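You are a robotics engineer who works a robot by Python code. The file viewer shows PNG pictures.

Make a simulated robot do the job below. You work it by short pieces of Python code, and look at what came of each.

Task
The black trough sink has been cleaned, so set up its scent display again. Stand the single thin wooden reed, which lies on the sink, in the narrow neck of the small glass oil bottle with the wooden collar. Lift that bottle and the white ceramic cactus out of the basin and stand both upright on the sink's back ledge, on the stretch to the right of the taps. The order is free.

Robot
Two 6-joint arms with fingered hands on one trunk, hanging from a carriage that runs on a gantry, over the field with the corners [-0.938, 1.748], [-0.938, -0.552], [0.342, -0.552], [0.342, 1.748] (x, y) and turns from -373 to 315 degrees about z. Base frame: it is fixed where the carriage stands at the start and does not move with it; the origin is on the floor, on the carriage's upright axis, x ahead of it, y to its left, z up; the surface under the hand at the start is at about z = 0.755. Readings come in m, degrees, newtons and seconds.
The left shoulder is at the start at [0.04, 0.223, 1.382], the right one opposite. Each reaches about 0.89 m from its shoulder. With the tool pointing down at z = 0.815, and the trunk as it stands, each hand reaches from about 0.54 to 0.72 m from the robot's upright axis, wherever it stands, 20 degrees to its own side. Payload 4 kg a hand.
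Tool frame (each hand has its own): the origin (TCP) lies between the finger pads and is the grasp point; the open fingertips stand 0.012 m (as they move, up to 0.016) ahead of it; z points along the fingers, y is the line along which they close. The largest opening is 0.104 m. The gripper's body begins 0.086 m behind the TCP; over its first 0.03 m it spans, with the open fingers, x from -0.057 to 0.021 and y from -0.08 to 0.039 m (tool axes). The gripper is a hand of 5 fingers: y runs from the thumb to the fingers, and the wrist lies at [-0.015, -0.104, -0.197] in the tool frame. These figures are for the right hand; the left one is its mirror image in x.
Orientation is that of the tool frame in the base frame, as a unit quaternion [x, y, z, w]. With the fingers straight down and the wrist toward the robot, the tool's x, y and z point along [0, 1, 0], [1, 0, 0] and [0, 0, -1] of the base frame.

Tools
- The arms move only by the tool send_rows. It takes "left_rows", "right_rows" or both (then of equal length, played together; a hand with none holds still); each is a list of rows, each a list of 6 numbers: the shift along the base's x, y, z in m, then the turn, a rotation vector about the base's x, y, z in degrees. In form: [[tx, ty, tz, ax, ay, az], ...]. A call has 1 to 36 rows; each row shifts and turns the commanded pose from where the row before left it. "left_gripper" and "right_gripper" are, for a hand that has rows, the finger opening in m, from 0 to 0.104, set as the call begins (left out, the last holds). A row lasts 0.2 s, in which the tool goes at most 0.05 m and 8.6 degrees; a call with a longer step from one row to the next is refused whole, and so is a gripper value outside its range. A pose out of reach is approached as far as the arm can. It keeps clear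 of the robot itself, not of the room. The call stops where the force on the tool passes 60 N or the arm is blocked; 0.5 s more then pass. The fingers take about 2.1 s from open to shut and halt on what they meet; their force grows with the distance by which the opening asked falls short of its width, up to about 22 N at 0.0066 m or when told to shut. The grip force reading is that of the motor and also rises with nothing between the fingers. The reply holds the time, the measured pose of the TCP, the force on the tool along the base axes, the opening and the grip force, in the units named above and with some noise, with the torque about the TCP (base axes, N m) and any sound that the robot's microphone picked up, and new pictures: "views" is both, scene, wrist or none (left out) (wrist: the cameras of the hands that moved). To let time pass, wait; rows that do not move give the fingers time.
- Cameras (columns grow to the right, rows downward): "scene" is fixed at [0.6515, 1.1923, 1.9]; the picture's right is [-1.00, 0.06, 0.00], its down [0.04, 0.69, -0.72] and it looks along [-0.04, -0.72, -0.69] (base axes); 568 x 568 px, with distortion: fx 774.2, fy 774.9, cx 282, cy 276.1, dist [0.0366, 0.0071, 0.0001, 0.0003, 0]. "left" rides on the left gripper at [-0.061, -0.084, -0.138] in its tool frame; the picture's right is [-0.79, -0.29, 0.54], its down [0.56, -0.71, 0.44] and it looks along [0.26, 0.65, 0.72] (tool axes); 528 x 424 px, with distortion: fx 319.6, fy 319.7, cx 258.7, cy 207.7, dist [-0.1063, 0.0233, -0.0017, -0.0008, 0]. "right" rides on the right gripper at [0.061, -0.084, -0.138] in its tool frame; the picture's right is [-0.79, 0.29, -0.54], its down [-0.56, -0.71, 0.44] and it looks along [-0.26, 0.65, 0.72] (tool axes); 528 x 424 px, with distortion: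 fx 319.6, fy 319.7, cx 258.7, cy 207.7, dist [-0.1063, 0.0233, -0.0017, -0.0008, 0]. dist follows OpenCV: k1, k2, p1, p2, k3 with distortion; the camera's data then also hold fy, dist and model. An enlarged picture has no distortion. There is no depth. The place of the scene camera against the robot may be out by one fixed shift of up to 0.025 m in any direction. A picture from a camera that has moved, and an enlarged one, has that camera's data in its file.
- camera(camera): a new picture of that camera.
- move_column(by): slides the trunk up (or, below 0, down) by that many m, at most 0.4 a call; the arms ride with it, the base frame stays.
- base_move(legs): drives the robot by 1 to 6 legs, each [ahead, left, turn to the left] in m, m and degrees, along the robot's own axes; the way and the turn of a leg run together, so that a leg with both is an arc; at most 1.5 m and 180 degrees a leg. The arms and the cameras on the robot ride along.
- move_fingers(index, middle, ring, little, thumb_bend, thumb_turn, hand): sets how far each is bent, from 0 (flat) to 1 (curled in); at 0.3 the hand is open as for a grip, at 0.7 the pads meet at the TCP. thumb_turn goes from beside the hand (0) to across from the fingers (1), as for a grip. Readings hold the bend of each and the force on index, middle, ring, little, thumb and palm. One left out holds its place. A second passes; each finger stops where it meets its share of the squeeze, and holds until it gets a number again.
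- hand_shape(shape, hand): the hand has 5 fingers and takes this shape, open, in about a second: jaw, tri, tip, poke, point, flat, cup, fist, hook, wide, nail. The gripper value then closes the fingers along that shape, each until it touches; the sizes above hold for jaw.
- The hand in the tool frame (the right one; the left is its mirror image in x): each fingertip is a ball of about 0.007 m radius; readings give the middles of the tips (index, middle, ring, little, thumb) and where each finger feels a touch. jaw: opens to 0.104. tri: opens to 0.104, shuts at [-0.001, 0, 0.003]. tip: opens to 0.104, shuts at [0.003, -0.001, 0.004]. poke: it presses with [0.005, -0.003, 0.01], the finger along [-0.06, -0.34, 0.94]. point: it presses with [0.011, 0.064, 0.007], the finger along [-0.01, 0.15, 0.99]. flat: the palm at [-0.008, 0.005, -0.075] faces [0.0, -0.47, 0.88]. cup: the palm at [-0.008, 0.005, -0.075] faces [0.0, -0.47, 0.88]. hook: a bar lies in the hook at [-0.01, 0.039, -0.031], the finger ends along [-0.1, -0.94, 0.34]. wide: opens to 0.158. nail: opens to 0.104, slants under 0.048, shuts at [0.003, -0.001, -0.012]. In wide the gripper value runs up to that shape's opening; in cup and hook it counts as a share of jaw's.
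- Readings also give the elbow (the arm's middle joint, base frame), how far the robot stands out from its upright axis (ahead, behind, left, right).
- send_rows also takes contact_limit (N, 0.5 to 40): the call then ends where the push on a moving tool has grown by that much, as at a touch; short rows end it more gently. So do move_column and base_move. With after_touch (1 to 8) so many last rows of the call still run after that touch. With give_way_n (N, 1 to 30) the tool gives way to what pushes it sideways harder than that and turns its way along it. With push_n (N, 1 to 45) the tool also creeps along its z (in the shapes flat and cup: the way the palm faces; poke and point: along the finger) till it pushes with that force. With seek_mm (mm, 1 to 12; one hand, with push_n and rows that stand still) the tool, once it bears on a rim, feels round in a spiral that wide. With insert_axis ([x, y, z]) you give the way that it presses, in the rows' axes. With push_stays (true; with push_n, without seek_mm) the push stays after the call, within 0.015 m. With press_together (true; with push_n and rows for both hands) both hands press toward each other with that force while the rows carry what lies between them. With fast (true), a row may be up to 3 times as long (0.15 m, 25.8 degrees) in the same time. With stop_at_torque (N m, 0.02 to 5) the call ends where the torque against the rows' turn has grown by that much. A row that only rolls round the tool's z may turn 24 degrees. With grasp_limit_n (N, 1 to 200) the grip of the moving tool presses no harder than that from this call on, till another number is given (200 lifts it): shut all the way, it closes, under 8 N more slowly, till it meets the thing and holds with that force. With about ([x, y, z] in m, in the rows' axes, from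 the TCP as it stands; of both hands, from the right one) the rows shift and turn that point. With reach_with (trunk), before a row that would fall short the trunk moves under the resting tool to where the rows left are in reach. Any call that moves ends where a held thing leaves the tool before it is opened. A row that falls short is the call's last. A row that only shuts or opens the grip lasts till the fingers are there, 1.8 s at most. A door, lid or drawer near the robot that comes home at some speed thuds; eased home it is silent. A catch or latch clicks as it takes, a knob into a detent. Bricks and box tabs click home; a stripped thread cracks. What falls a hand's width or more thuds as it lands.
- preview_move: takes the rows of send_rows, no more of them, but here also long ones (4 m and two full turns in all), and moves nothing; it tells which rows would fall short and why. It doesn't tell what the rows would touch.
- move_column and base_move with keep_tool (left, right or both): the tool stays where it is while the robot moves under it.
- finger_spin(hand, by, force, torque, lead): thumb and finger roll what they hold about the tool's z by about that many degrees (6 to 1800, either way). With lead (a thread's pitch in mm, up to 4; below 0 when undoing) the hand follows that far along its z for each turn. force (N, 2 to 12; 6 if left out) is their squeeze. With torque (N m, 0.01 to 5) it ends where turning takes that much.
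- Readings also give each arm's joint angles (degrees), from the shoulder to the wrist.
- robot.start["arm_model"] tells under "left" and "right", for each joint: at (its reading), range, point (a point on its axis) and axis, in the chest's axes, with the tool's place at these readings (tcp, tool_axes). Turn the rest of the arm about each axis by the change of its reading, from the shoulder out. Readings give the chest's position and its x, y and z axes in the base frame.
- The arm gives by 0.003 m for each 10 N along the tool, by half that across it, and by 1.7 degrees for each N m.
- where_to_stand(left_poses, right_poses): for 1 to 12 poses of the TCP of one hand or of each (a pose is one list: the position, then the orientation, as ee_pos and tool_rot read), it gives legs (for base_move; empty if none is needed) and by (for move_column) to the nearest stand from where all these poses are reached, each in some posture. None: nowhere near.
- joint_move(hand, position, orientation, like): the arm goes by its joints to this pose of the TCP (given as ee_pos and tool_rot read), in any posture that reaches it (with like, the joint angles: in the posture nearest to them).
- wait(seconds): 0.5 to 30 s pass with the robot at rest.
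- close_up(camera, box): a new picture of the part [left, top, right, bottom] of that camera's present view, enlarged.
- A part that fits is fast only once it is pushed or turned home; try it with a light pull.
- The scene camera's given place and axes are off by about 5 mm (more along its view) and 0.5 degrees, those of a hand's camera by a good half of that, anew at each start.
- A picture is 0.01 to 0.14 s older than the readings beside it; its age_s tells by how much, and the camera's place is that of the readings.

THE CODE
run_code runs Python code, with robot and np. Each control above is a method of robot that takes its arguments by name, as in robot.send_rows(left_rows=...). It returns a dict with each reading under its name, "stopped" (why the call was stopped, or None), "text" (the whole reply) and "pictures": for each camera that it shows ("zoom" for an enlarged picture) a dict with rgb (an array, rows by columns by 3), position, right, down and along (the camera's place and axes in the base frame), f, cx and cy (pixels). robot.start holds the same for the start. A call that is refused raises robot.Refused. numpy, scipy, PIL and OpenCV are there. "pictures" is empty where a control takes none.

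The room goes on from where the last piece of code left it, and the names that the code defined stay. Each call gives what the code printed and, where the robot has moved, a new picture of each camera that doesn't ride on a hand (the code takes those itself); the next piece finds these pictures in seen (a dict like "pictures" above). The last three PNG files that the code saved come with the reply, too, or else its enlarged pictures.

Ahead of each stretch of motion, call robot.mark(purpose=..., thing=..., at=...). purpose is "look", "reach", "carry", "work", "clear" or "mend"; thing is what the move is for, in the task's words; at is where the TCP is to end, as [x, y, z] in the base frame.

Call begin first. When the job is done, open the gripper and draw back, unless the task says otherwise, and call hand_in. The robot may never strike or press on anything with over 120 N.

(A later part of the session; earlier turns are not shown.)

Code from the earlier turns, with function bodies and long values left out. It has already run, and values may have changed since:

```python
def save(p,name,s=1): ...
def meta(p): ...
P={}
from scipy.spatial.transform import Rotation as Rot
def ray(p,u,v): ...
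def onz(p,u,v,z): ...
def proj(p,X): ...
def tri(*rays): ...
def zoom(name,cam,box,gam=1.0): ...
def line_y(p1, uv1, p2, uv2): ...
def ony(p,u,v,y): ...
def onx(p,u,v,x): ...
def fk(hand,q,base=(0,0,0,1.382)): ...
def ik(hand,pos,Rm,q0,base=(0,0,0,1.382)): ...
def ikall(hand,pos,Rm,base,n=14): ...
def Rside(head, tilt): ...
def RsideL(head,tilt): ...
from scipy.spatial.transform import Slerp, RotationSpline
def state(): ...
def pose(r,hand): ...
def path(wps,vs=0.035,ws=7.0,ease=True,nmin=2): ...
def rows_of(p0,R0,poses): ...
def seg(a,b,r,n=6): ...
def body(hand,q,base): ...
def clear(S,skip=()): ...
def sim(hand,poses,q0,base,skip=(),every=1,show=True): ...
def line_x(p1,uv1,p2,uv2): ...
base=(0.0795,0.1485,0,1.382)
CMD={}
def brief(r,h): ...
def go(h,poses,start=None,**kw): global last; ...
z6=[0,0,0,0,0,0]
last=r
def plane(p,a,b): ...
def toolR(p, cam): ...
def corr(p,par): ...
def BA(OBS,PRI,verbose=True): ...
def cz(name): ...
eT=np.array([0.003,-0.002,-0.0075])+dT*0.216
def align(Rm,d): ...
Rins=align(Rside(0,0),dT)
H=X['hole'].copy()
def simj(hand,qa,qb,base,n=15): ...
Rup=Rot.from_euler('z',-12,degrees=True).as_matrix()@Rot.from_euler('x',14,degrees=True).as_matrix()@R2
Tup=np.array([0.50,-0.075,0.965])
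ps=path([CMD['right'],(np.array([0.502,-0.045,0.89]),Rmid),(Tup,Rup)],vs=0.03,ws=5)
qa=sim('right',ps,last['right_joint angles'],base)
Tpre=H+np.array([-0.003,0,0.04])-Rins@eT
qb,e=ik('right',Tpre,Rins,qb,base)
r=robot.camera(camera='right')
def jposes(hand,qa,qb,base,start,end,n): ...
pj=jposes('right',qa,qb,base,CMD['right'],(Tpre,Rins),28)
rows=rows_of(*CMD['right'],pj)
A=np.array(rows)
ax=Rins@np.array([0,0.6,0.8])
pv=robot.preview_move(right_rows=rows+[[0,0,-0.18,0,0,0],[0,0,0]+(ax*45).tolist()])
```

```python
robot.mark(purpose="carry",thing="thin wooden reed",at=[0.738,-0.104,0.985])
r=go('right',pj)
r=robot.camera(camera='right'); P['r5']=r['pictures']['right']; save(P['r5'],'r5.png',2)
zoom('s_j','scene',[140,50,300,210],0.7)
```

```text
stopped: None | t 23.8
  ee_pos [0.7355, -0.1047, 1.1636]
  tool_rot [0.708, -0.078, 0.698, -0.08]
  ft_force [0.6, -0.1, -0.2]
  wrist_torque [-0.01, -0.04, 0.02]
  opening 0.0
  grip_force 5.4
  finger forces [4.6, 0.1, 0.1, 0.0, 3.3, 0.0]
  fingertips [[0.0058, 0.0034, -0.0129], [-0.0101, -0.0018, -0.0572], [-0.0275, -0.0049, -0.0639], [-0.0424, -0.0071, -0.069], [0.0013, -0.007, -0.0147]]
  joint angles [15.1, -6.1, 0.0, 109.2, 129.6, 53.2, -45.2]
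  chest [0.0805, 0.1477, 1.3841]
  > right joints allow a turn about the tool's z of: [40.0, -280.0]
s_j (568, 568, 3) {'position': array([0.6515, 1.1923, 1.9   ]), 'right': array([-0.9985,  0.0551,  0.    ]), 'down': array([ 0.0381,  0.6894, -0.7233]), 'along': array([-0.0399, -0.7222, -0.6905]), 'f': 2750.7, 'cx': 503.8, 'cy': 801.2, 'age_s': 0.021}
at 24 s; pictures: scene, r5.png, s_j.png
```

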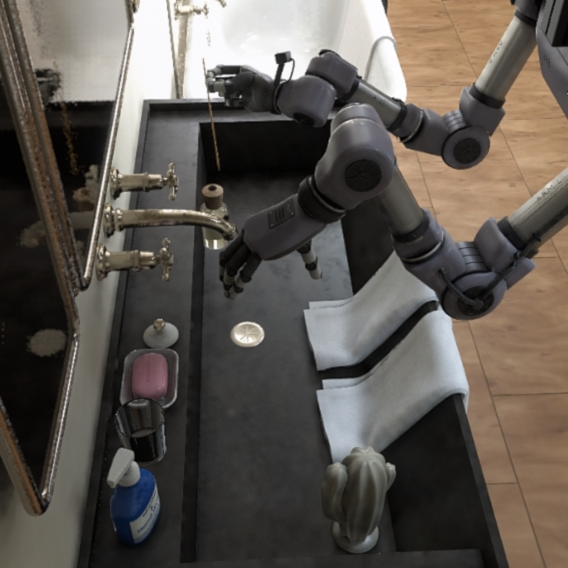

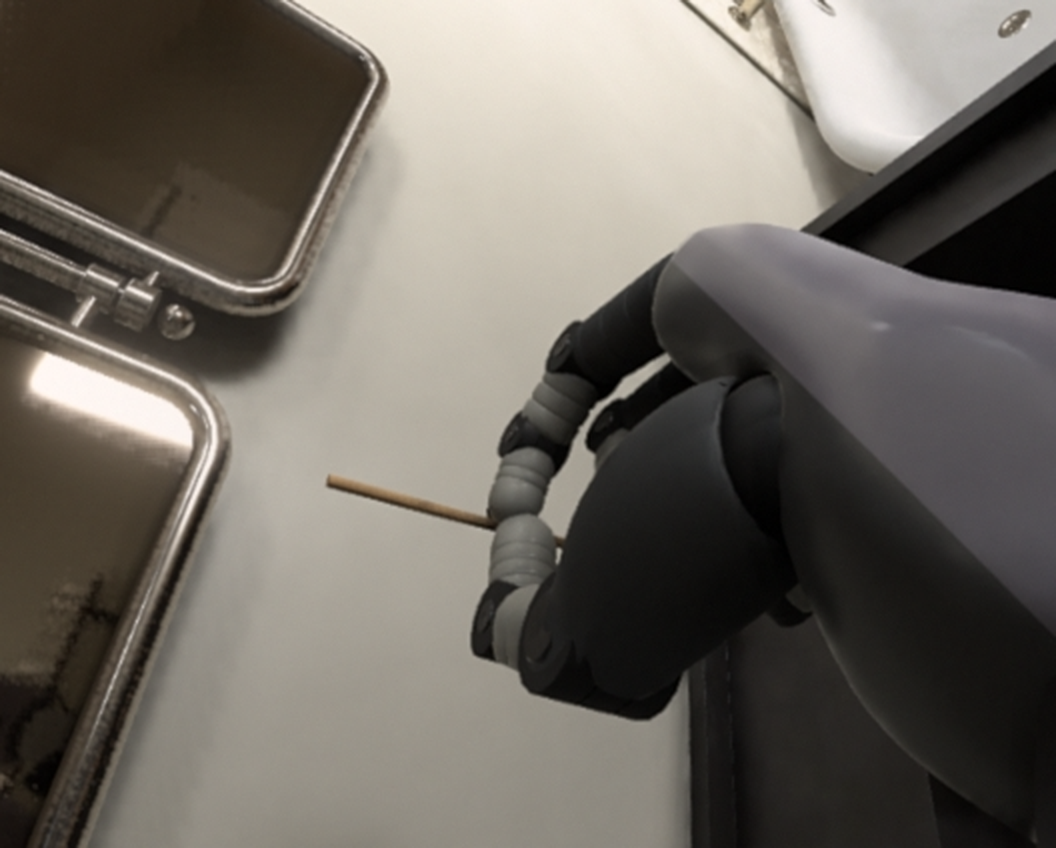

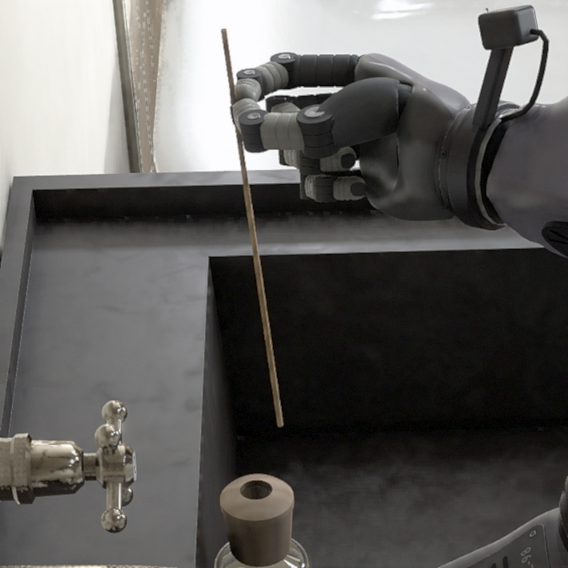

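```python
zoom('r_j','right',[150,200,300,320],0.8)
zoom('s_k','scene',[165,125,260,220],0.7)
zoom('s_k2','scene',[165,25,260,120],0.7)
```

```text
r_j (425, 528, 3) {'position': array([ 0.5981, -0.0383,  1.2448]), 'right': array([-0.5547, -0.1072, -0.8251]), 'down': array([ 0.4258,  0.8154, -0.3922]), 'along': array([ 0.7148, -0.5689, -0.4068]), 'f': 1098.3, 'cx': 383.3, 'cy': 27.3, 'age_s': 0.031}
s_k (568, 568, 3) {'position': array([0.6515, 1.1923, 1.9   ]), 'right': array([-0.9985,  0.0551,  0.    ]), 'down': array([ 0.0381,  0.6894, -0.7233]), 'along': array([-0.0399, -0.7222, -0.6905]), 'f': 4633.1, 'cx': 699.4, 'cy': 902.4, 'age_s': 0.021}
s_k2 (568, 568, 3) {'position': array([0.6515, 1.1923, 1.9   ]), 'right': array([-0.9985,  0.0551,  0.    ]), 'down': array([ 0.0381,  0.6894, -0.7233]), 'along': array([-0.0399, -0.7222, -0.6905]), 'f': 4641.2, 'cx': 699.7, 'cy': 1499.4, 'age_s': 0.021}
at 24 s; pictures: r_j.png, s_k.png, s_k2.png
```

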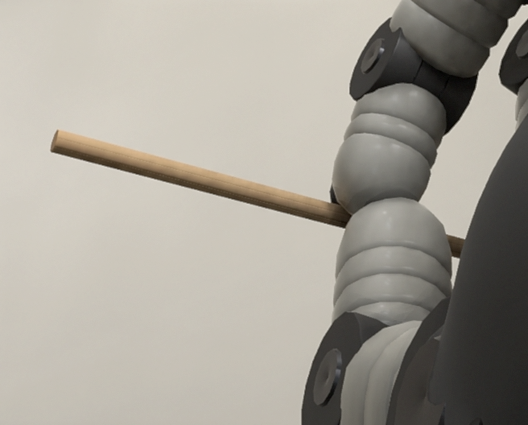

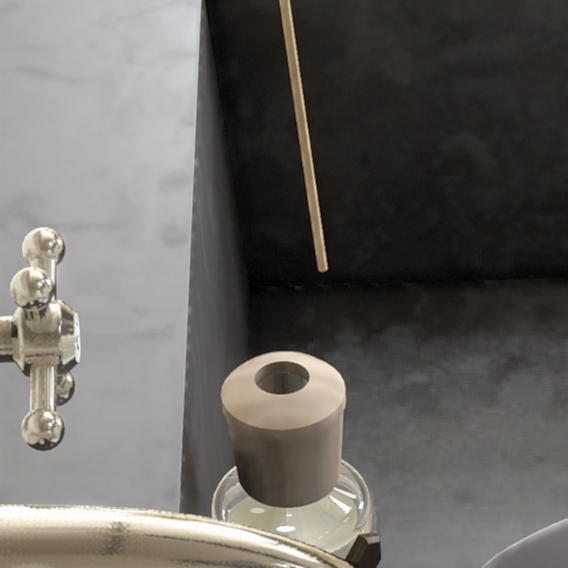

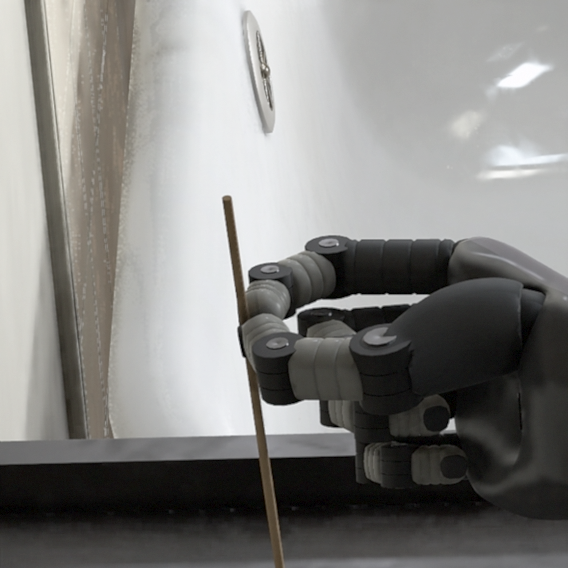

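```python
T,Rt=pose(last,'right')
top,err=tri(ray(cz('s_k2'),226.5,198),ray(cz('r_j'),55,141));print('top',top,err,Rt.T@(top-T))
o2,n2=plane(cz('r_j'),(55,141),(456,246.5))
o,rr=ray(cz('s_k'),323,269.5); t=((o2-o)@n2)/(rr@n2); tip=o+t*rr
print('tip by plane',tip,'len',np.linalg.norm(tip-top))
L=0.2674
b=rr@(o-top);c=(o-top)@(o-top)-L*L
for t in(-b+np.sqrt(b*b-c),-b-np.sqrt(b*b-c)): print('tip by length',o+t*rr)
d=(tip-top)/np.linalg.norm(tip-top);print('dir',d,Rt.T@d)
print('hole now',onz(cz('s_k'),282,378,0.911))
zoom('s_mir','scene',[20,70,115,200],0.5)
```

```text
top [ 0.7306 -0.0999  1.2125] [0.0018345921215307459, 0.0018345921215311145] [ 0.0466 -0.0156 -0.0056]
tip by plane [ 0.7149 -0.1217  0.9435] len 0.2703528466680353
tip by length [ 0.7148 -0.1179  0.9462]
tip by length [0.7033 0.1574 1.145 ]
dir [-0.0579 -0.0806 -0.9951] [-0.9531  0.2993 -0.0446]
hole now [ 0.7309 -0.1027  0.911 ]
s_mir (568, 568, 3) {'position': array([0.6515, 1.1923, 1.9   ]), 'right': array([-0.9985,  0.0551,  0.    ]), 'down': array([ 0.0381,  0.6894, -0.7233]), 'along': array([-0.0399, -0.7222, -0.6905]), 'f': 3400.3, 'cx': 1222.1, 'cy': 900.6, 'age_s': 0.021}
at 24 s; pictures: s_mir.png
```

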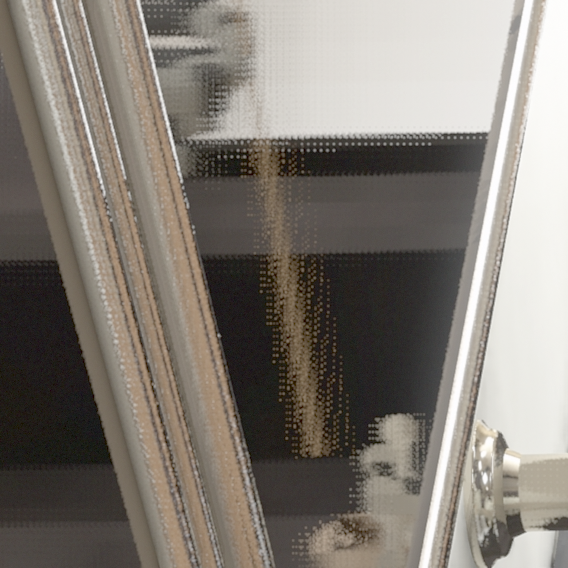

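```python
tip=np.array([0.7148,-0.1198,0.945]); d=(tip-top)/np.linalg.norm(tip-top)
Tc,Rc=CMD['right']
eT=Rc.T@(tip-Tc); dT=Rc.T@d; print(eT,dT)
Rins=align(Rc,dT)
Tn=H+np.array([0,0,0.010])-Rins@eT; print(Tn)
ps=path([CMD['right'],(Tn,Rins)],vs=0.012,ws=2)
sim('right',ps+[(Tn-[0,0,0.15],Rins)],last['right_joint angles'],base,('bottle',))
r=go('right',ps)
zoom('s_m1','scene',[165,125,260,220],0.7)
zoom('s_m2','scene',[165,25,260,120],0.7)
zoom('r_m1','right',[150,200,300,320],0.8)
```

```text
[-0.2095  0.0648 -0.0179] [-0.9539  0.2964 -0.0467]
[ 0.7386 -0.1028  1.1409]
0 [ 0.736 -0.104  1.161] [ 15  -7   0 109 129  53 -44] dq 1 err 0.0000 (0.096, 'elbow', 'towel')
1 [ 0.736 -0.103  1.156] [ 15  -7   0 108 129  52 -42] dq 2 err 0.0000 (0.095, 'elbow', 'towel')
2 [ 0.738 -0.103  1.149] [ 15  -7   0 107 128  51 -39] dq 3 err 0.0000 (0.094, 'elbow', 'towel')
3 [ 0.738 -0.103  1.143] [ 15  -7   0 106 127  50 -37] dq 2 err 0.0000 (0.093, 'elbow', 'towel')
4 [ 0.739 -0.103  1.141] [ 15  -7   0 106 127  50 -36] dq 1 err 0.0000 (0.092, 'elbow', 'towel')
5 [ 0.739 -0.103  0.991] [ 13  -8   0  83 103  39  -4] dq 32 err 0.0000 (0.056, 'elbow', 'rim')
stopped: None | t 25.1
  ee_pos [0.7379, -0.104, 1.1407]
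  tool_rot [0.685, -0.102, 0.713, -0.108]
  ft_force [-0.1, -0.1, -0.2]
  wrist_torque [0.04, 0.03, -0.03]
  opening 0.0
  grip_force 5.0
  finger forces [4.7, 0.1, 0.1, 0.0, 3.3, 0.0]
  fingertips [[0.0058, 0.0017, -0.0126], [-0.0101, -0.0018, -0.0572], [-0.0275, -0.0049, -0.0639], [-0.0424, -0.0071, -0.069], [0.0013, -0.007, -0.0147]]
  joint angles [14.4, -6.1, 0.0, 105.5, 127.3, 49.9, -35.9]
  chest [0.0806, 0.1477, 1.3841]
  > right joints allow a turn about the tool's z of: [40.0, -280.0]
s_m1 (568, 568, 3) {'position': array([0.6515, 1.1923, 1.9   ]), 'right': array([-0.9985,  0.0551,  0.    ]), 'down': array([ 0.0381,  0.6894, -0.7233]), 'along': array([-0.0399, -0.7222, -0.6905]), 'f': 4633.1, 'cx': 699.4, 'cy': 902.4, 'age_s': 0.017}
s_m2 (568, 568, 3) {'position': array([0.6515, 1.1923, 1.9   ]), 'right': array([-0.9985,  0.0551,  0.    ]), 'down': array([ 0.0381,  0.6894, -0.7233]), 'along': array([-0.0399, -0.7222, -0.6905]), 'f': 4641.2, 'cx': 699.7, 'cy': 1499.4, 'age_s': 0.017}
r_m1 (425, 528, 3) {'position': array([ 0.5993, -0.0425,  1.2179]), 'right': array([-0.505 , -0.0462, -0.8619]), 'down': array([ 0.4503,  0.8379, -0.3086]), 'along': array([ 0.7364, -0.5439, -0.4023]), 'f': 1098.3, 'cx': 383.3, 'cy': 27.3, 'age_s': 0.027}
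at 25 s; pictures: scene, s_m1.png, s_m2.png, r_m1.png
```

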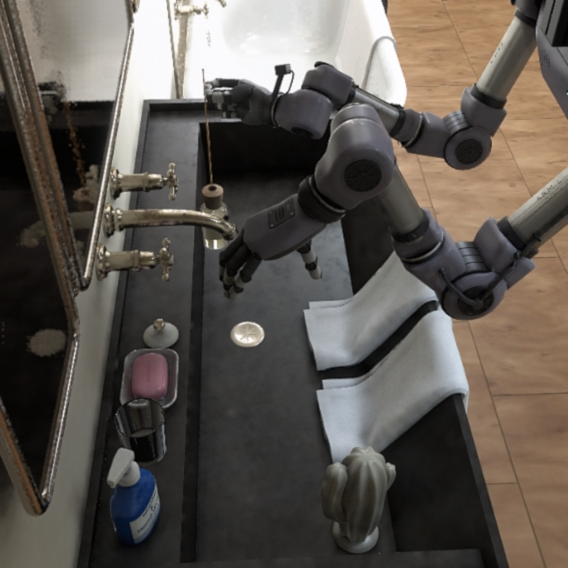

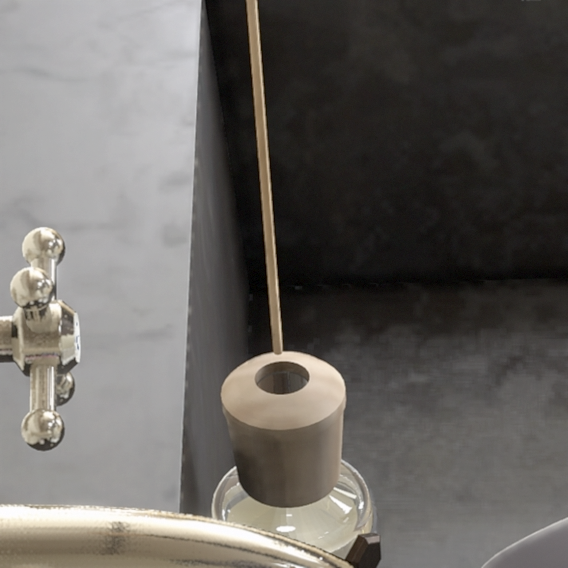

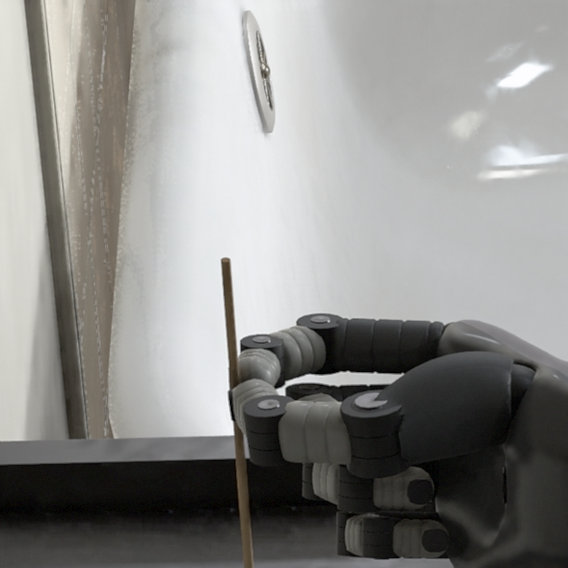

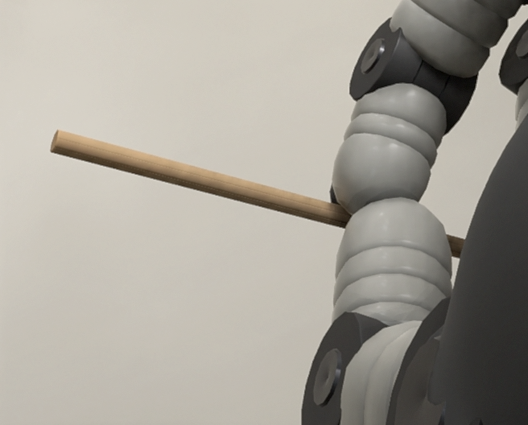

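```python
print(proj(cz('s_m1'),H+[0,0,0.01]),onz(cz('s_m1'),277.5,351,0.921))
T1=Tn+np.array([-0.0008,0.002,0])
ps=[(T1-[0,0,0.004],Rins),(T1-[0,0,0.010],Rins),(T1-[0,0,0.016],Rins),(T1-[0,0,0.021],Rins)]
r=go('right',ps,contact_limit=2.5)
zoom('s_n1','scene',[165,125,260,220],0.7)
zoom('r_n1','right',[150,200,300,320],0.8)
```

```text
[280.2888 355.5094] [ 0.7319 -0.1051  0.921 ]
stopped: None | t 26.3
  ee_pos [0.7373, -0.1018, 1.1188]
  tool_rot [0.685, -0.102, 0.713, -0.107]
  ft_force [-0.3, -0.1, -0.3]
  wrist_torque [-0.01, 0.0, -0.01]
  opening 0.0
  grip_force 4.7
  finger forces [4.6, 0.0, 0.1, 0.0, 3.3, 0.0]
  fingertips [[0.0058, 0.0017, -0.0126], [-0.0101, -0.0018, -0.0572], [-0.0275, -0.0049, -0.0639], [-0.0424, -0.0071, -0.069], [0.0013, -0.007, -0.0147]]
  joint angles [13.3, -6.8, 0.0, 103.2, 124.5, 47.7, -32.6]
  chest [0.0805, 0.1478, 1.3841]
  > right joints allow a turn about the tool's z of: [40.0, -40.0]
s_n1 (568, 568, 3) {'position': array([0.6515, 1.1923, 1.9   ]), 'right': array([-0.9985,  0.0551,  0.    ]), 'down': array([ 0.0381,  0.6894, -0.7233]), 'along': array([-0.0399, -0.7222, -0.6905]), 'f': 4633.1, 'cx': 699.4, 'cy': 902.4, 'age_s': 0.043}
r_n1 (425, 528, 3) {'position': array([ 0.5961, -0.0393,  1.197 ]), 'right': array([-0.507 , -0.0444, -0.8608]), 'down': array([ 0.4496,  0.8385, -0.3081]), 'along': array([ 0.7354, -0.5432, -0.4051]), 'f': 1098.3, 'cx': 383.3, 'cy': 27.3, 'age_s': 0.019}
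at 26 s; pictures: scene, s_n1.png, r_n1.png
```

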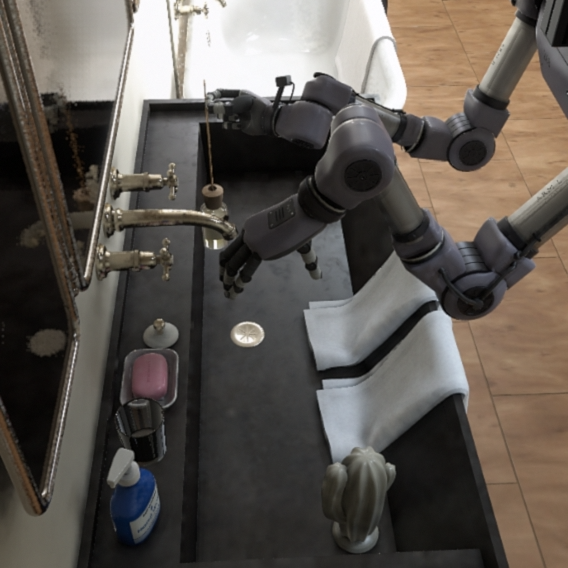

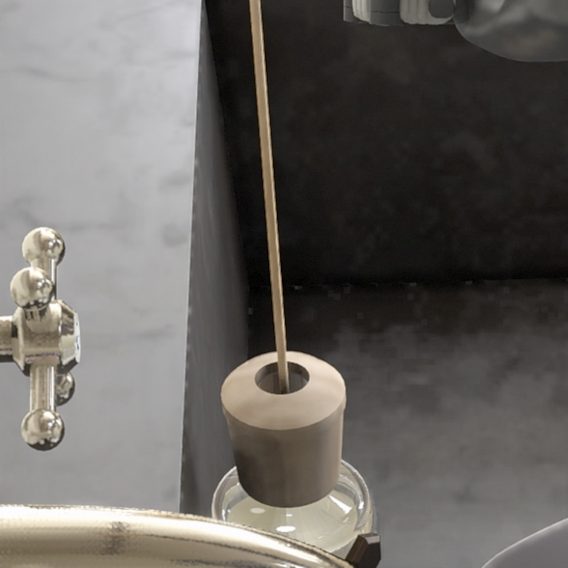

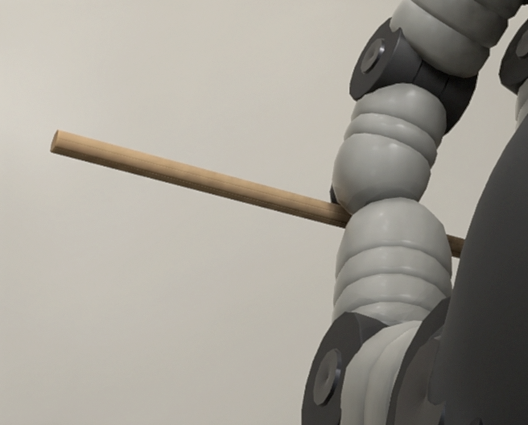

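```python
Tc,Rc=CMD['right']
ps=path([CMD['right'],(Tc-[0,0,0.131],Rins)],vs=0.018)
print(len(ps))
r=go('right',ps)
zoom('s_n2','scene',[155,110,295,250],0.7)
zoom('r_n2','right',[150,200,300,320],0.8)
r=robot.camera(camera='right'); P['r6']=r['pictures']['right']; save(P['r6'],'r6.png',2)
```

```text
10
stopped: None | t 28.6
  ee_pos [0.737, -0.1016, 0.9887]
  tool_rot [0.684, -0.102, 0.714, -0.108]
  ft_force [0.0, 0.6, 0.6]
  wrist_torque [0.01, -0.02, -0.01]
  opening 0.0
  grip_force 4.1
  finger forces [4.8, 0.0, 0.0, 0.0, 3.4, 0.0]
  fingertips [[0.0058, 0.0017, -0.0126], [-0.0101, -0.0018, -0.0572], [-0.0275, -0.0049, -0.0639], [-0.0424, -0.0071, -0.069], [0.0013, -0.007, -0.0147]]
  joint angles [12.8, -7.7, 0.0, 82.1, 102.1, 38.7, -3.3]
  chest [0.0805, 0.1477, 1.3841]
  > right joints allow a turn about the tool's z of: [40.0, -80.0]
s_n2 (568, 568, 3) {'position': array([0.6515, 1.1923, 1.9   ]), 'right': array([-0.9985,  0.0551,  0.    ]), 'down': array([ 0.0381,  0.6894, -0.7233]), 'along': array([-0.0399, -0.7222, -0.6905]), 'f': 3144.2, 'cx': 515.1, 'cy': 673.4, 'age_s': 0.023}
r_n2 (425, 528, 3) {'position': array([ 0.597 , -0.0395,  1.064 ]), 'right': array([-0.5065, -0.0458, -0.861 ]), 'down': array([ 0.449 ,  0.8385, -0.3087]), 'along': array([ 0.7362, -0.543 , -0.4041]), 'f': 1098.3, 'cx': 383.3, 'cy': 27.3, 'age_s': 0.032}
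at 29 s; pictures: scene, s_n2.png, r_n2.png, r6.png
```

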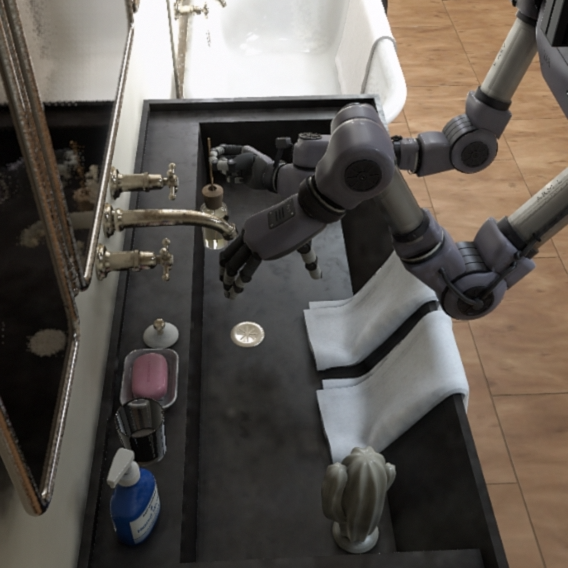

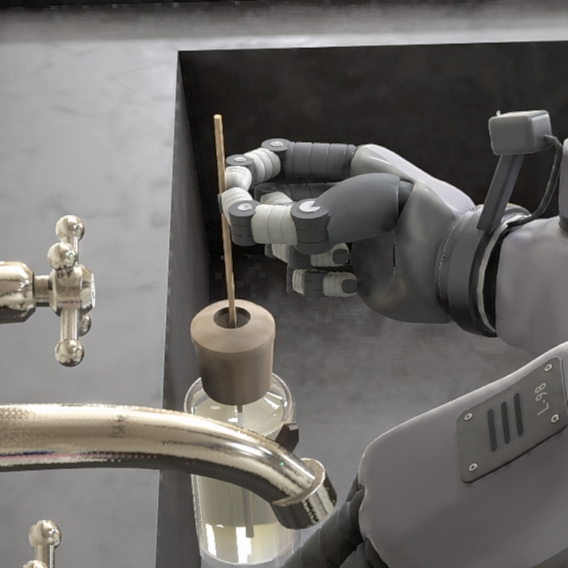

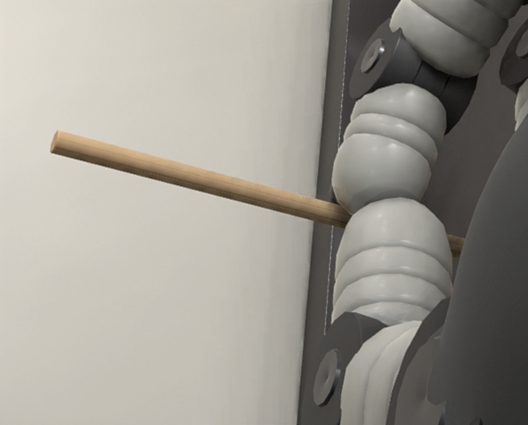

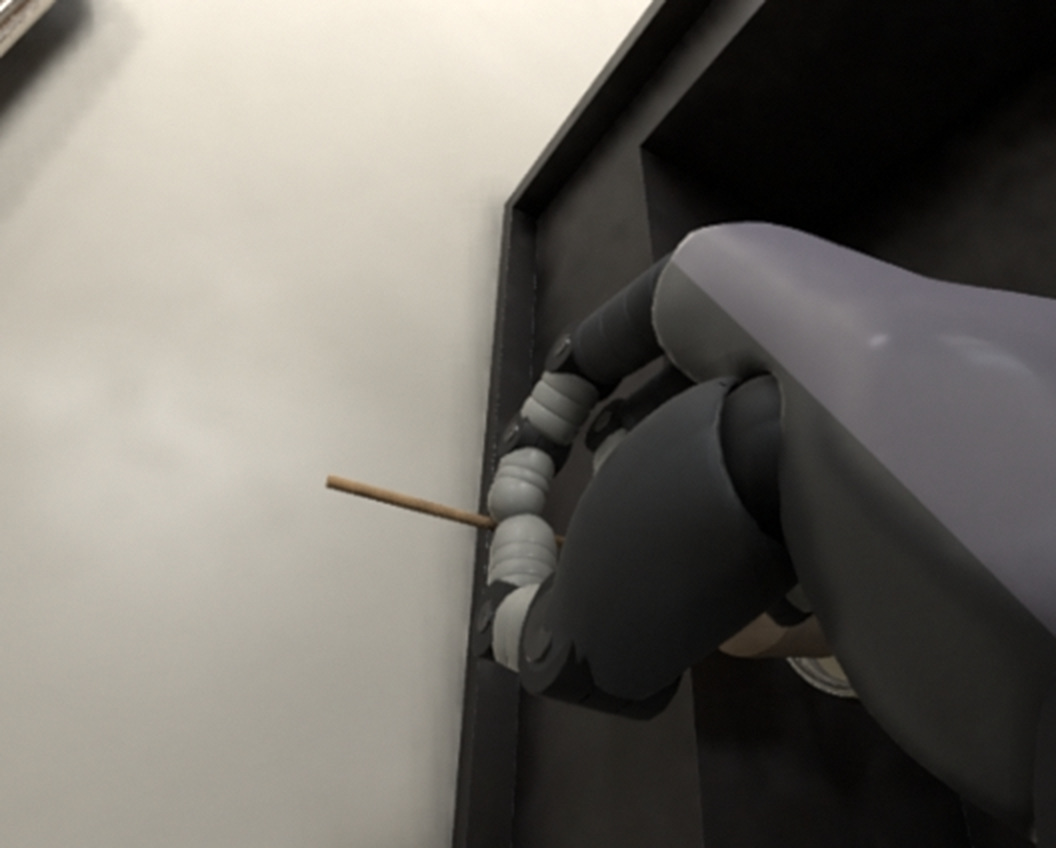

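```python
Rg=Rside(0,30); G=np.array([0.7315,-0.1025,0.886]); Gpre=G-0.06*Rg[:,2]
Tc,Rc=CMD['right']
Rm_=Slerp([0,1],Rot.from_matrix([Rc,Rg]))(0.45).as_matrix()
ps=[CMD['right']]*3+path([CMD['right'],(np.array([0.685,-0.102,0.972]),Rm_),(Gpre,Rg)],vs=0.025,ws=6)
sim('right',ps[3:]+[(G,Rg)],last['right_joint angles'],base,every=2)
robot.mark(purpose="clear",thing="thin wooden reed",at=Gpre.tolist())
r=go('right',ps,right_gripper=0.06)
robot.mark(purpose="reach",thing="small glass oil bottle",at=G.tolist())
r=robot.hand_shape(shape='tri',hand='right'); last=r; brief(r,'right')
zoom('s_o','scene',[155,110,295,250],0.7)
r=robot.camera(camera='right'); P['r7']=r['pictures']['right']; save(P['r7'],'r7.png',2)
```

```text
0 [ 0.73  -0.101  0.988] [ 11  -8   0  85 105  39  -7] dq 4 err 0.0000 (0.039, 'hand', 'bottle')
2 [ 0.696 -0.102  0.981] [  5  -7   0  94 114  42 -24] dq 9 err 0.0000 (0.056, 'elbow', 'rim')
4 [ 0.683 -0.102  0.964] [  4  -6   0  96 121  45 -38] dq 6 err 0.0000 (0.059, 'elbow', 'rim')
6 [ 0.68  -0.102  0.935] [  5  -6   0  94 123  49 -47] dq 4 err 0.0000 (0.055, 'elbow', 'rim')
8 [ 0.68  -0.102  0.916] [  6  -6   0  91 123  50 -51] dq 1 err 0.0000 (0.051, 'elbow', 'rim')
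9 [ 0.732 -0.102  0.886] [ 17  -5   0  72 116  47 -41] dq 19 err 0.0000 (0.002, 'hand', 'bottle')
stopped: None | t 32.8
  ee_pos [0.6786, -0.1045, 0.9155]
  tool_rot [0.865, 0.001, 0.502, -0.001]
  ft_force [-0.6, -0.2, 0.3]
  wrist_torque [0.0, 0.01, -0.01]
  opening 0.0602
  grip_force 0.0
  finger forces [0.0, 0.0, 0.0, 0.0, 0.1, 0.1]
  fingertips [[0.0094, 0.0356, -0.0031], [-0.0108, -0.0038, -0.0471], [-0.0261, -0.0066, -0.0553], [-0.0415, -0.0093, -0.0627], [0.0005, -0.0383, -0.0047]]
  joint angles [5.7, -5.6, 0.0, 90.5, 122.5, 49.6, -50.4]
  chest [0.0806, 0.1477, 1.3841]
  > right joints allow a turn about the tool's z of: [50.0, -60.0]
stopped: None | t 33.7
  ee_pos [0.6785, -0.1043, 0.915]
  tool_rot [0.865, 0.0, 0.502, -0.001]
  ft_force [0.0, -0.6, -0.1]
  wrist_torque [0.02, 0.0, 0.02]
  opening 0.0925
  grip_force 0.0
  finger forces [0.1, 0.0, 0.0, 0.0, 0.0, 0.0]
  fingertips [[0.0107, 0.0572, 0.0026], [-0.0099, 0.0522, 0.0049], [-0.0261, -0.0066, -0.0553], [-0.0415, -0.0093, -0.0627], [-0.0003, -0.0577, 0.0017]]
  joint angles [5.7, -5.6, 0.0, 90.5, 122.5, 49.6, -50.4]
  chest [0.0805, 0.1477, 1.3841]
s_o (568, 568, 3) {'position': array([0.6515, 1.1923, 1.9   ]), 'right': array([-0.9985,  0.0551,  0.    ]), 'down': array([ 0.0381,  0.6894, -0.7233]), 'along': array([-0.0399, -0.7222, -0.6905]), 'f': 3144.2, 'cx': 515.1, 'cy': 673.4, 'age_s': 0.026}
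at 34 s; pictures: scene, s_o.png, r7.png
```

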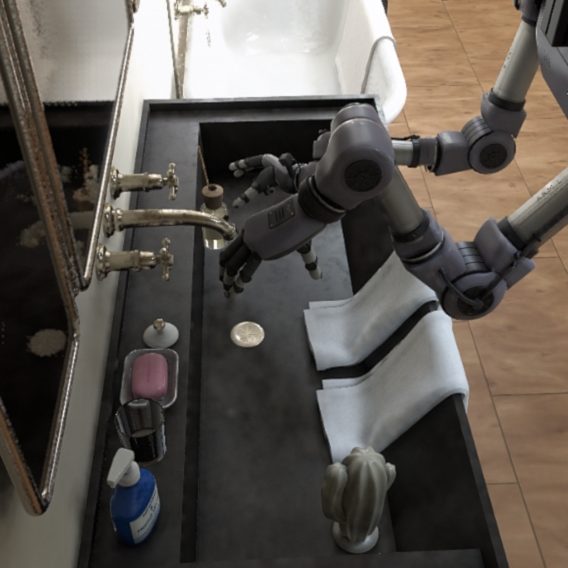

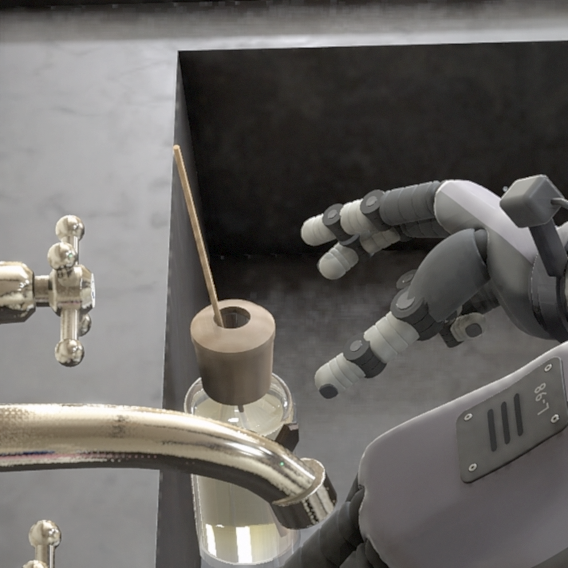

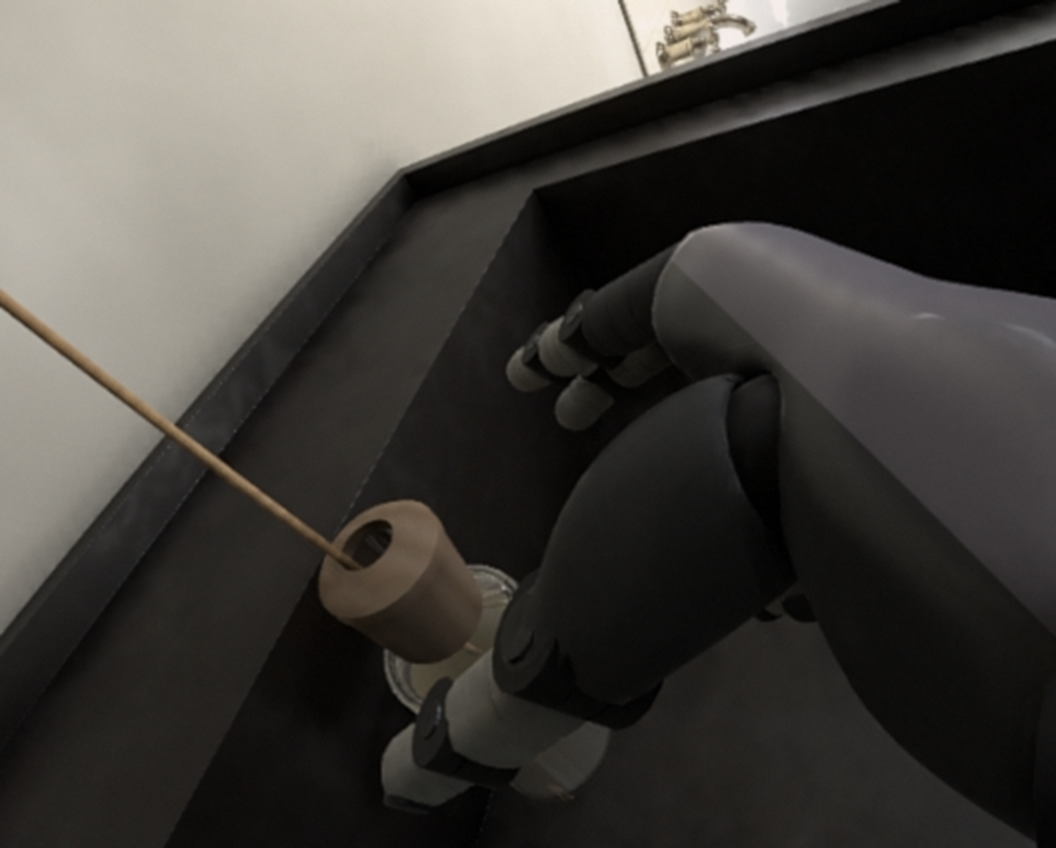

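```python
print('hole',tri(ray(cz('r7'),367/2-.25,545/2-.25),ray(cz('s_o'),232.5,317.5)))
print('ledge corner',tri(ray(cz('r7'),535/2-.25,189/2-.25),ray(cz('s_o'),178,51),ray(cz('r6'),640/2-.25,146/2-.25)))
print('rim corner',tri(ray(cz('r7'),404/2-.25,176/2-.25),ray(cz('s_l'),156,73),ray(cz('r6'),513/2-.25,207/2-.25)))
print('ledge back corner',tri(ray(cz('r7'),414/2-.25,199/2-.25),ray(cz('s_l'),158,100),ray(cz('r6'),535/2-.25,219/2-.25)))
```

```text
hole (array([ 0.7308, -0.1021,  0.9124]), [0.0007812242353180508, 0.0007812242353179797])
ledge corner (array([ 0.7661, -0.3796,  0.8973]), [0.00047767379555310236, 0.000400965527886328, 7.906683182157419e-05])
rim corner (array([ 0.8841, -0.4306,  0.9203]), [0.001136280782978666, 0.00112867902395188, 0.0003921639005117675])
ledge back corner (array([ 0.8838, -0.4268,  0.9012]), [0.0012588669184472568, 0.0007819057289447631, 0.0015794027152945195])
at 34 s; pictures: none, as the robot has not moved
```

```python
CMD['right']=(np.array([0.6786,-0.1043,0.9152]),Rg)
G=np.array([0.730,-0.1022,0.887])
ps=path([CMD['right'],(G,Rg)],vs=0.018)
r=go('right',ps,right_gripper=0.066)
zoom('s_p1','scene',[165,140,260,235],0.7)
r=robot.camera(camera='right'); P['r8']=r['pictures']['right']; save(P['r8'],'r8.png',2)
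```

```text
stopped: None | t 35.8
  ee_pos [0.7305, -0.1002, 0.8885]
  tool_rot [0.864, 0.001, 0.503, -0.002]
  ft_force [-0.3, 0.2, -0.7]
  wrist_torque [0.0, -0.02, 0.01]
  opening 0.0654
  grip_force 0.1
  finger forces [0.1, 0.0, 0.1, 0.0, 0.0, 0.0]
  fingertips [[0.0084, 0.0401, 0.0041], [-0.0098, 0.0401, 0.0043], [-0.0261, -0.0066, -0.0553], [-0.0419, -0.0105, -0.0612], [0.0001, -0.0411, 0.0034]]
  joint angles [16.4, -5.6, 0.0, 72.1, 116.2, 46.6, -40.6]
  chest [0.0805, 0.1477, 1.3841]
  > right joints allow a turn about the tool's z of: [60.0, -260.0]
s_p1 (568, 568, 3) {'position': array([0.6515, 1.1923, 1.9   ]), 'right': array([-0.9985,  0.0551,  0.    ]), 'down': array([ 0.0381,  0.6894, -0.7233]), 'along': array([-0.0399, -0.7222, -0.6905]), 'f': 4633.1, 'cx': 699.4, 'cy': 813.0, 'age_s': 0.017}
at 36 s; pictures: scene, s_p1.png, r8.png
```

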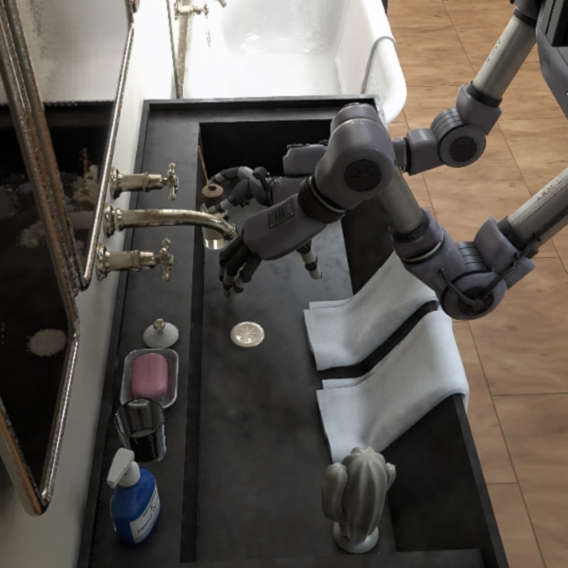

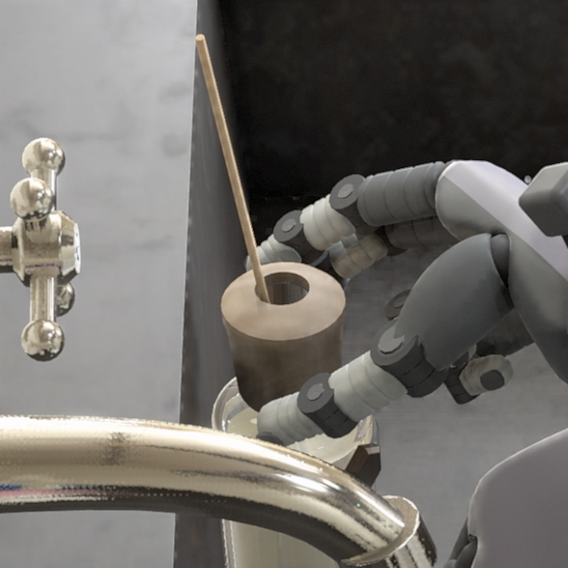

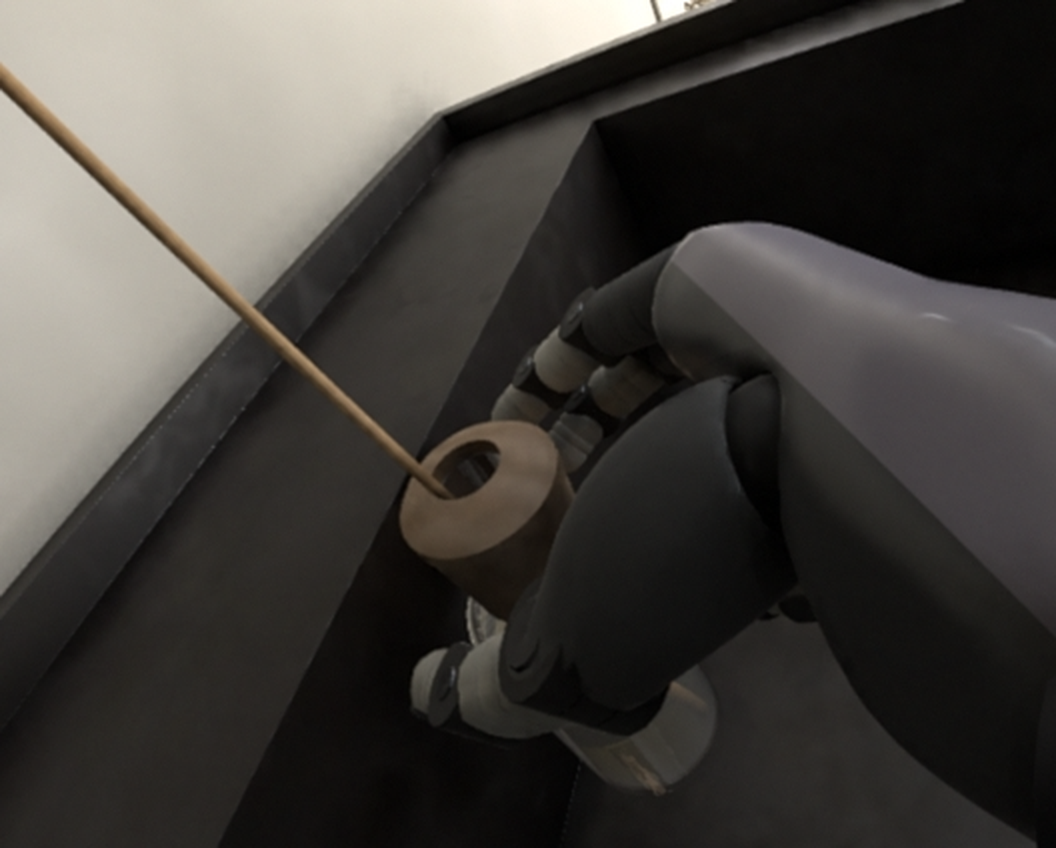

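```python
r=robot.send_rows(right_rows=[[-0.001,-0.0015,-0.0015,0,0,0],z6,z6,z6,z6,z6],right_gripper=0.0,grasp_limit_n=18); last=r; brief(r,'right')
zoom('s_p2','scene',[165,140,260,235],0.7)
r=robot.camera(camera='right'); P['r9']=r['pictures']['right']; save(P['r9'],'r9.png',2)
```

```text
stopped: None | t 37.4
  ee_pos [0.7283, -0.1029, 0.8865]
  tool_rot [0.865, 0.001, 0.503, -0.001]
  ft_force [1.0, -0.1, 0.7]
  wrist_torque [0.0, -0.01, -0.03]
  opening 0.0345
  grip_force 11.1
  finger forces [2.7, 3.0, 0.0, 0.0, 5.2, 0.0]
  fingertips [[0.0074, 0.0236, 0.0044], [-0.0098, 0.0234, 0.0038], [-0.026, -0.0076, -0.0564], [-0.0421, -0.01, -0.062], [-0.001, -0.0243, 0.0026]]
  joint angles [16.2, -5.3, 0.0, 72.0, 116.2, 46.5, -40.4]
  chest [0.0805, 0.1476, 1.3841]
  > right joints allow a turn about the tool's z of: [60.0, -260.0]
s_p2 (568, 568, 3) {'position': array([0.6515, 1.1923, 1.9   ]), 'right': array([-0.9985,  0.0551,  0.    ]), 'down': array([ 0.0381,  0.6894, -0.7233]), 'along': array([-0.0399, -0.7222, -0.6905]), 'f': 4633.1, 'cx': 699.4, 'cy': 813.0, 'age_s': 0.045}
at 37 s; pictures: scene, s_p2.png, r9.png
```

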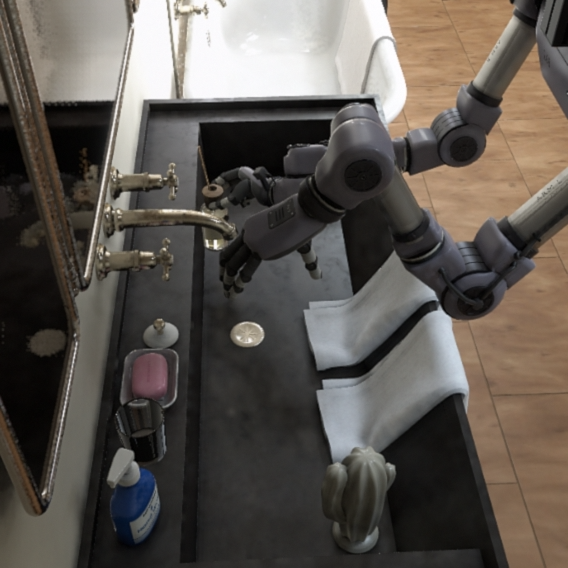

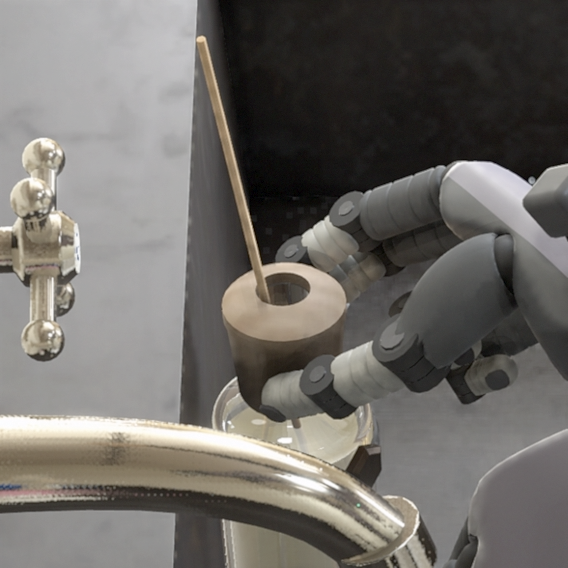

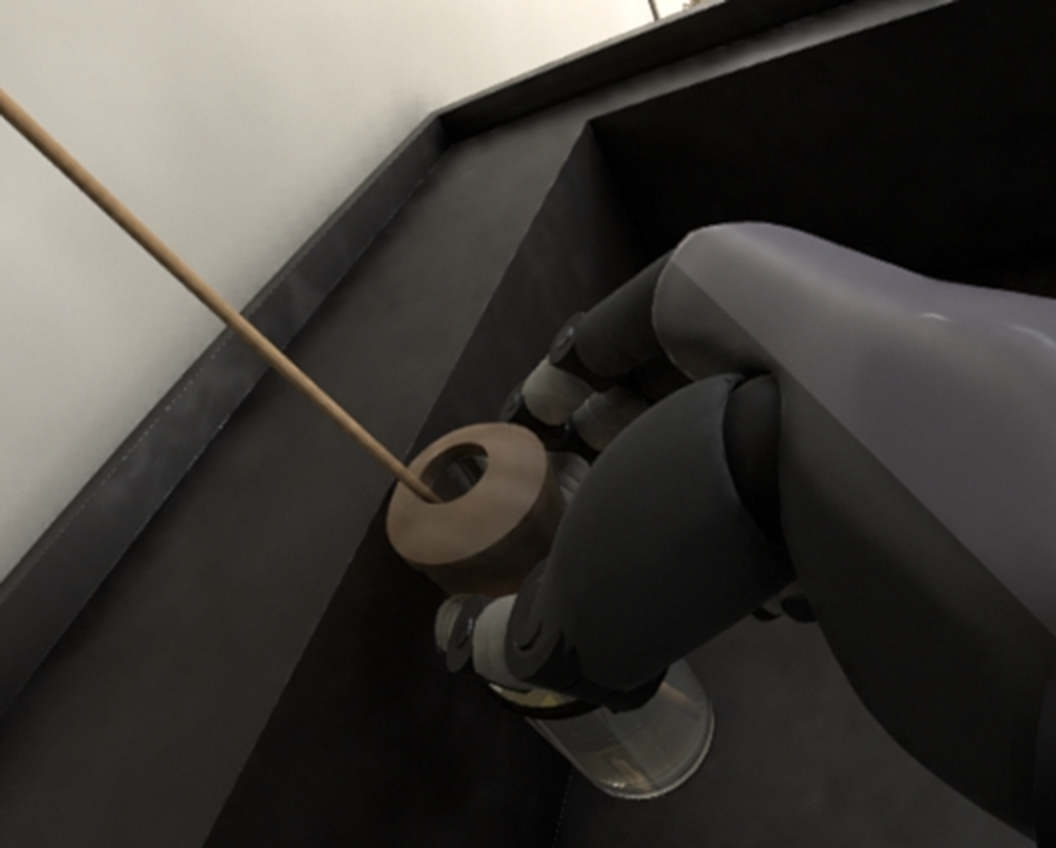

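```python
PB=np.array([0.820,-0.29,0.8865+0.143])
robot.mark(purpose="carry",thing="small glass oil bottle",at=PB.tolist())
r=robot.send_rows(right_rows=[z6,[-0.001,0,0.004,0,0,0],[-0.003,0,0.008,0,0,0],[-0.004,0,0.012,0,0,0],[-0.002,0,0.008,0,0,0]]); last=r; brief(r,'right')
zoom('s_p3','scene',[165,140,275,250],0.7)
r=robot.camera(camera='right'); P['r10']=r['pictures']['right']; save(P['r10'],'r10.png',2)
```

```text
stopped: None | t 38.9
  ee_pos [0.7185, -0.1021, 0.9177]
  tool_rot [0.866, 0.0, 0.5, -0.001]
  ft_force [0.5, -0.1, -3.0]
  wrist_torque [0.0, 0.05, -0.01]
  opening 0.032
  grip_force 18.1
  finger forces [7.4, 7.7, 0.0, 0.0, 14.1, 0.0]
  fingertips [[0.007, 0.0211, 0.0034], [-0.0097, 0.021, 0.0026], [-0.0272, -0.0051, -0.0661], [-0.0429, -0.0073, -0.0698], [0.0005, -0.0245, 0.0022]]
  joint angles [13.0, -5.3, 0.0, 82.0, 121.8, 49.7, -48.9]
  chest [0.0803, 0.1478, 1.3841]
  > right joints allow a turn about the tool's z of: [60.0, -260.0]
s_p3 (568, 568, 3) {'position': array([0.6515, 1.1923, 1.9   ]), 'right': array([-0.9985,  0.0551,  0.    ]), 'down': array([ 0.0381,  0.6894, -0.7233]), 'along': array([-0.0399, -0.7222, -0.6905]), 'f': 4001.4, 'cx': 604.0, 'cy': 702.3, 'age_s': 0.04}
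at 39 s; pictures: scene, s_p3.png, r10.png
```

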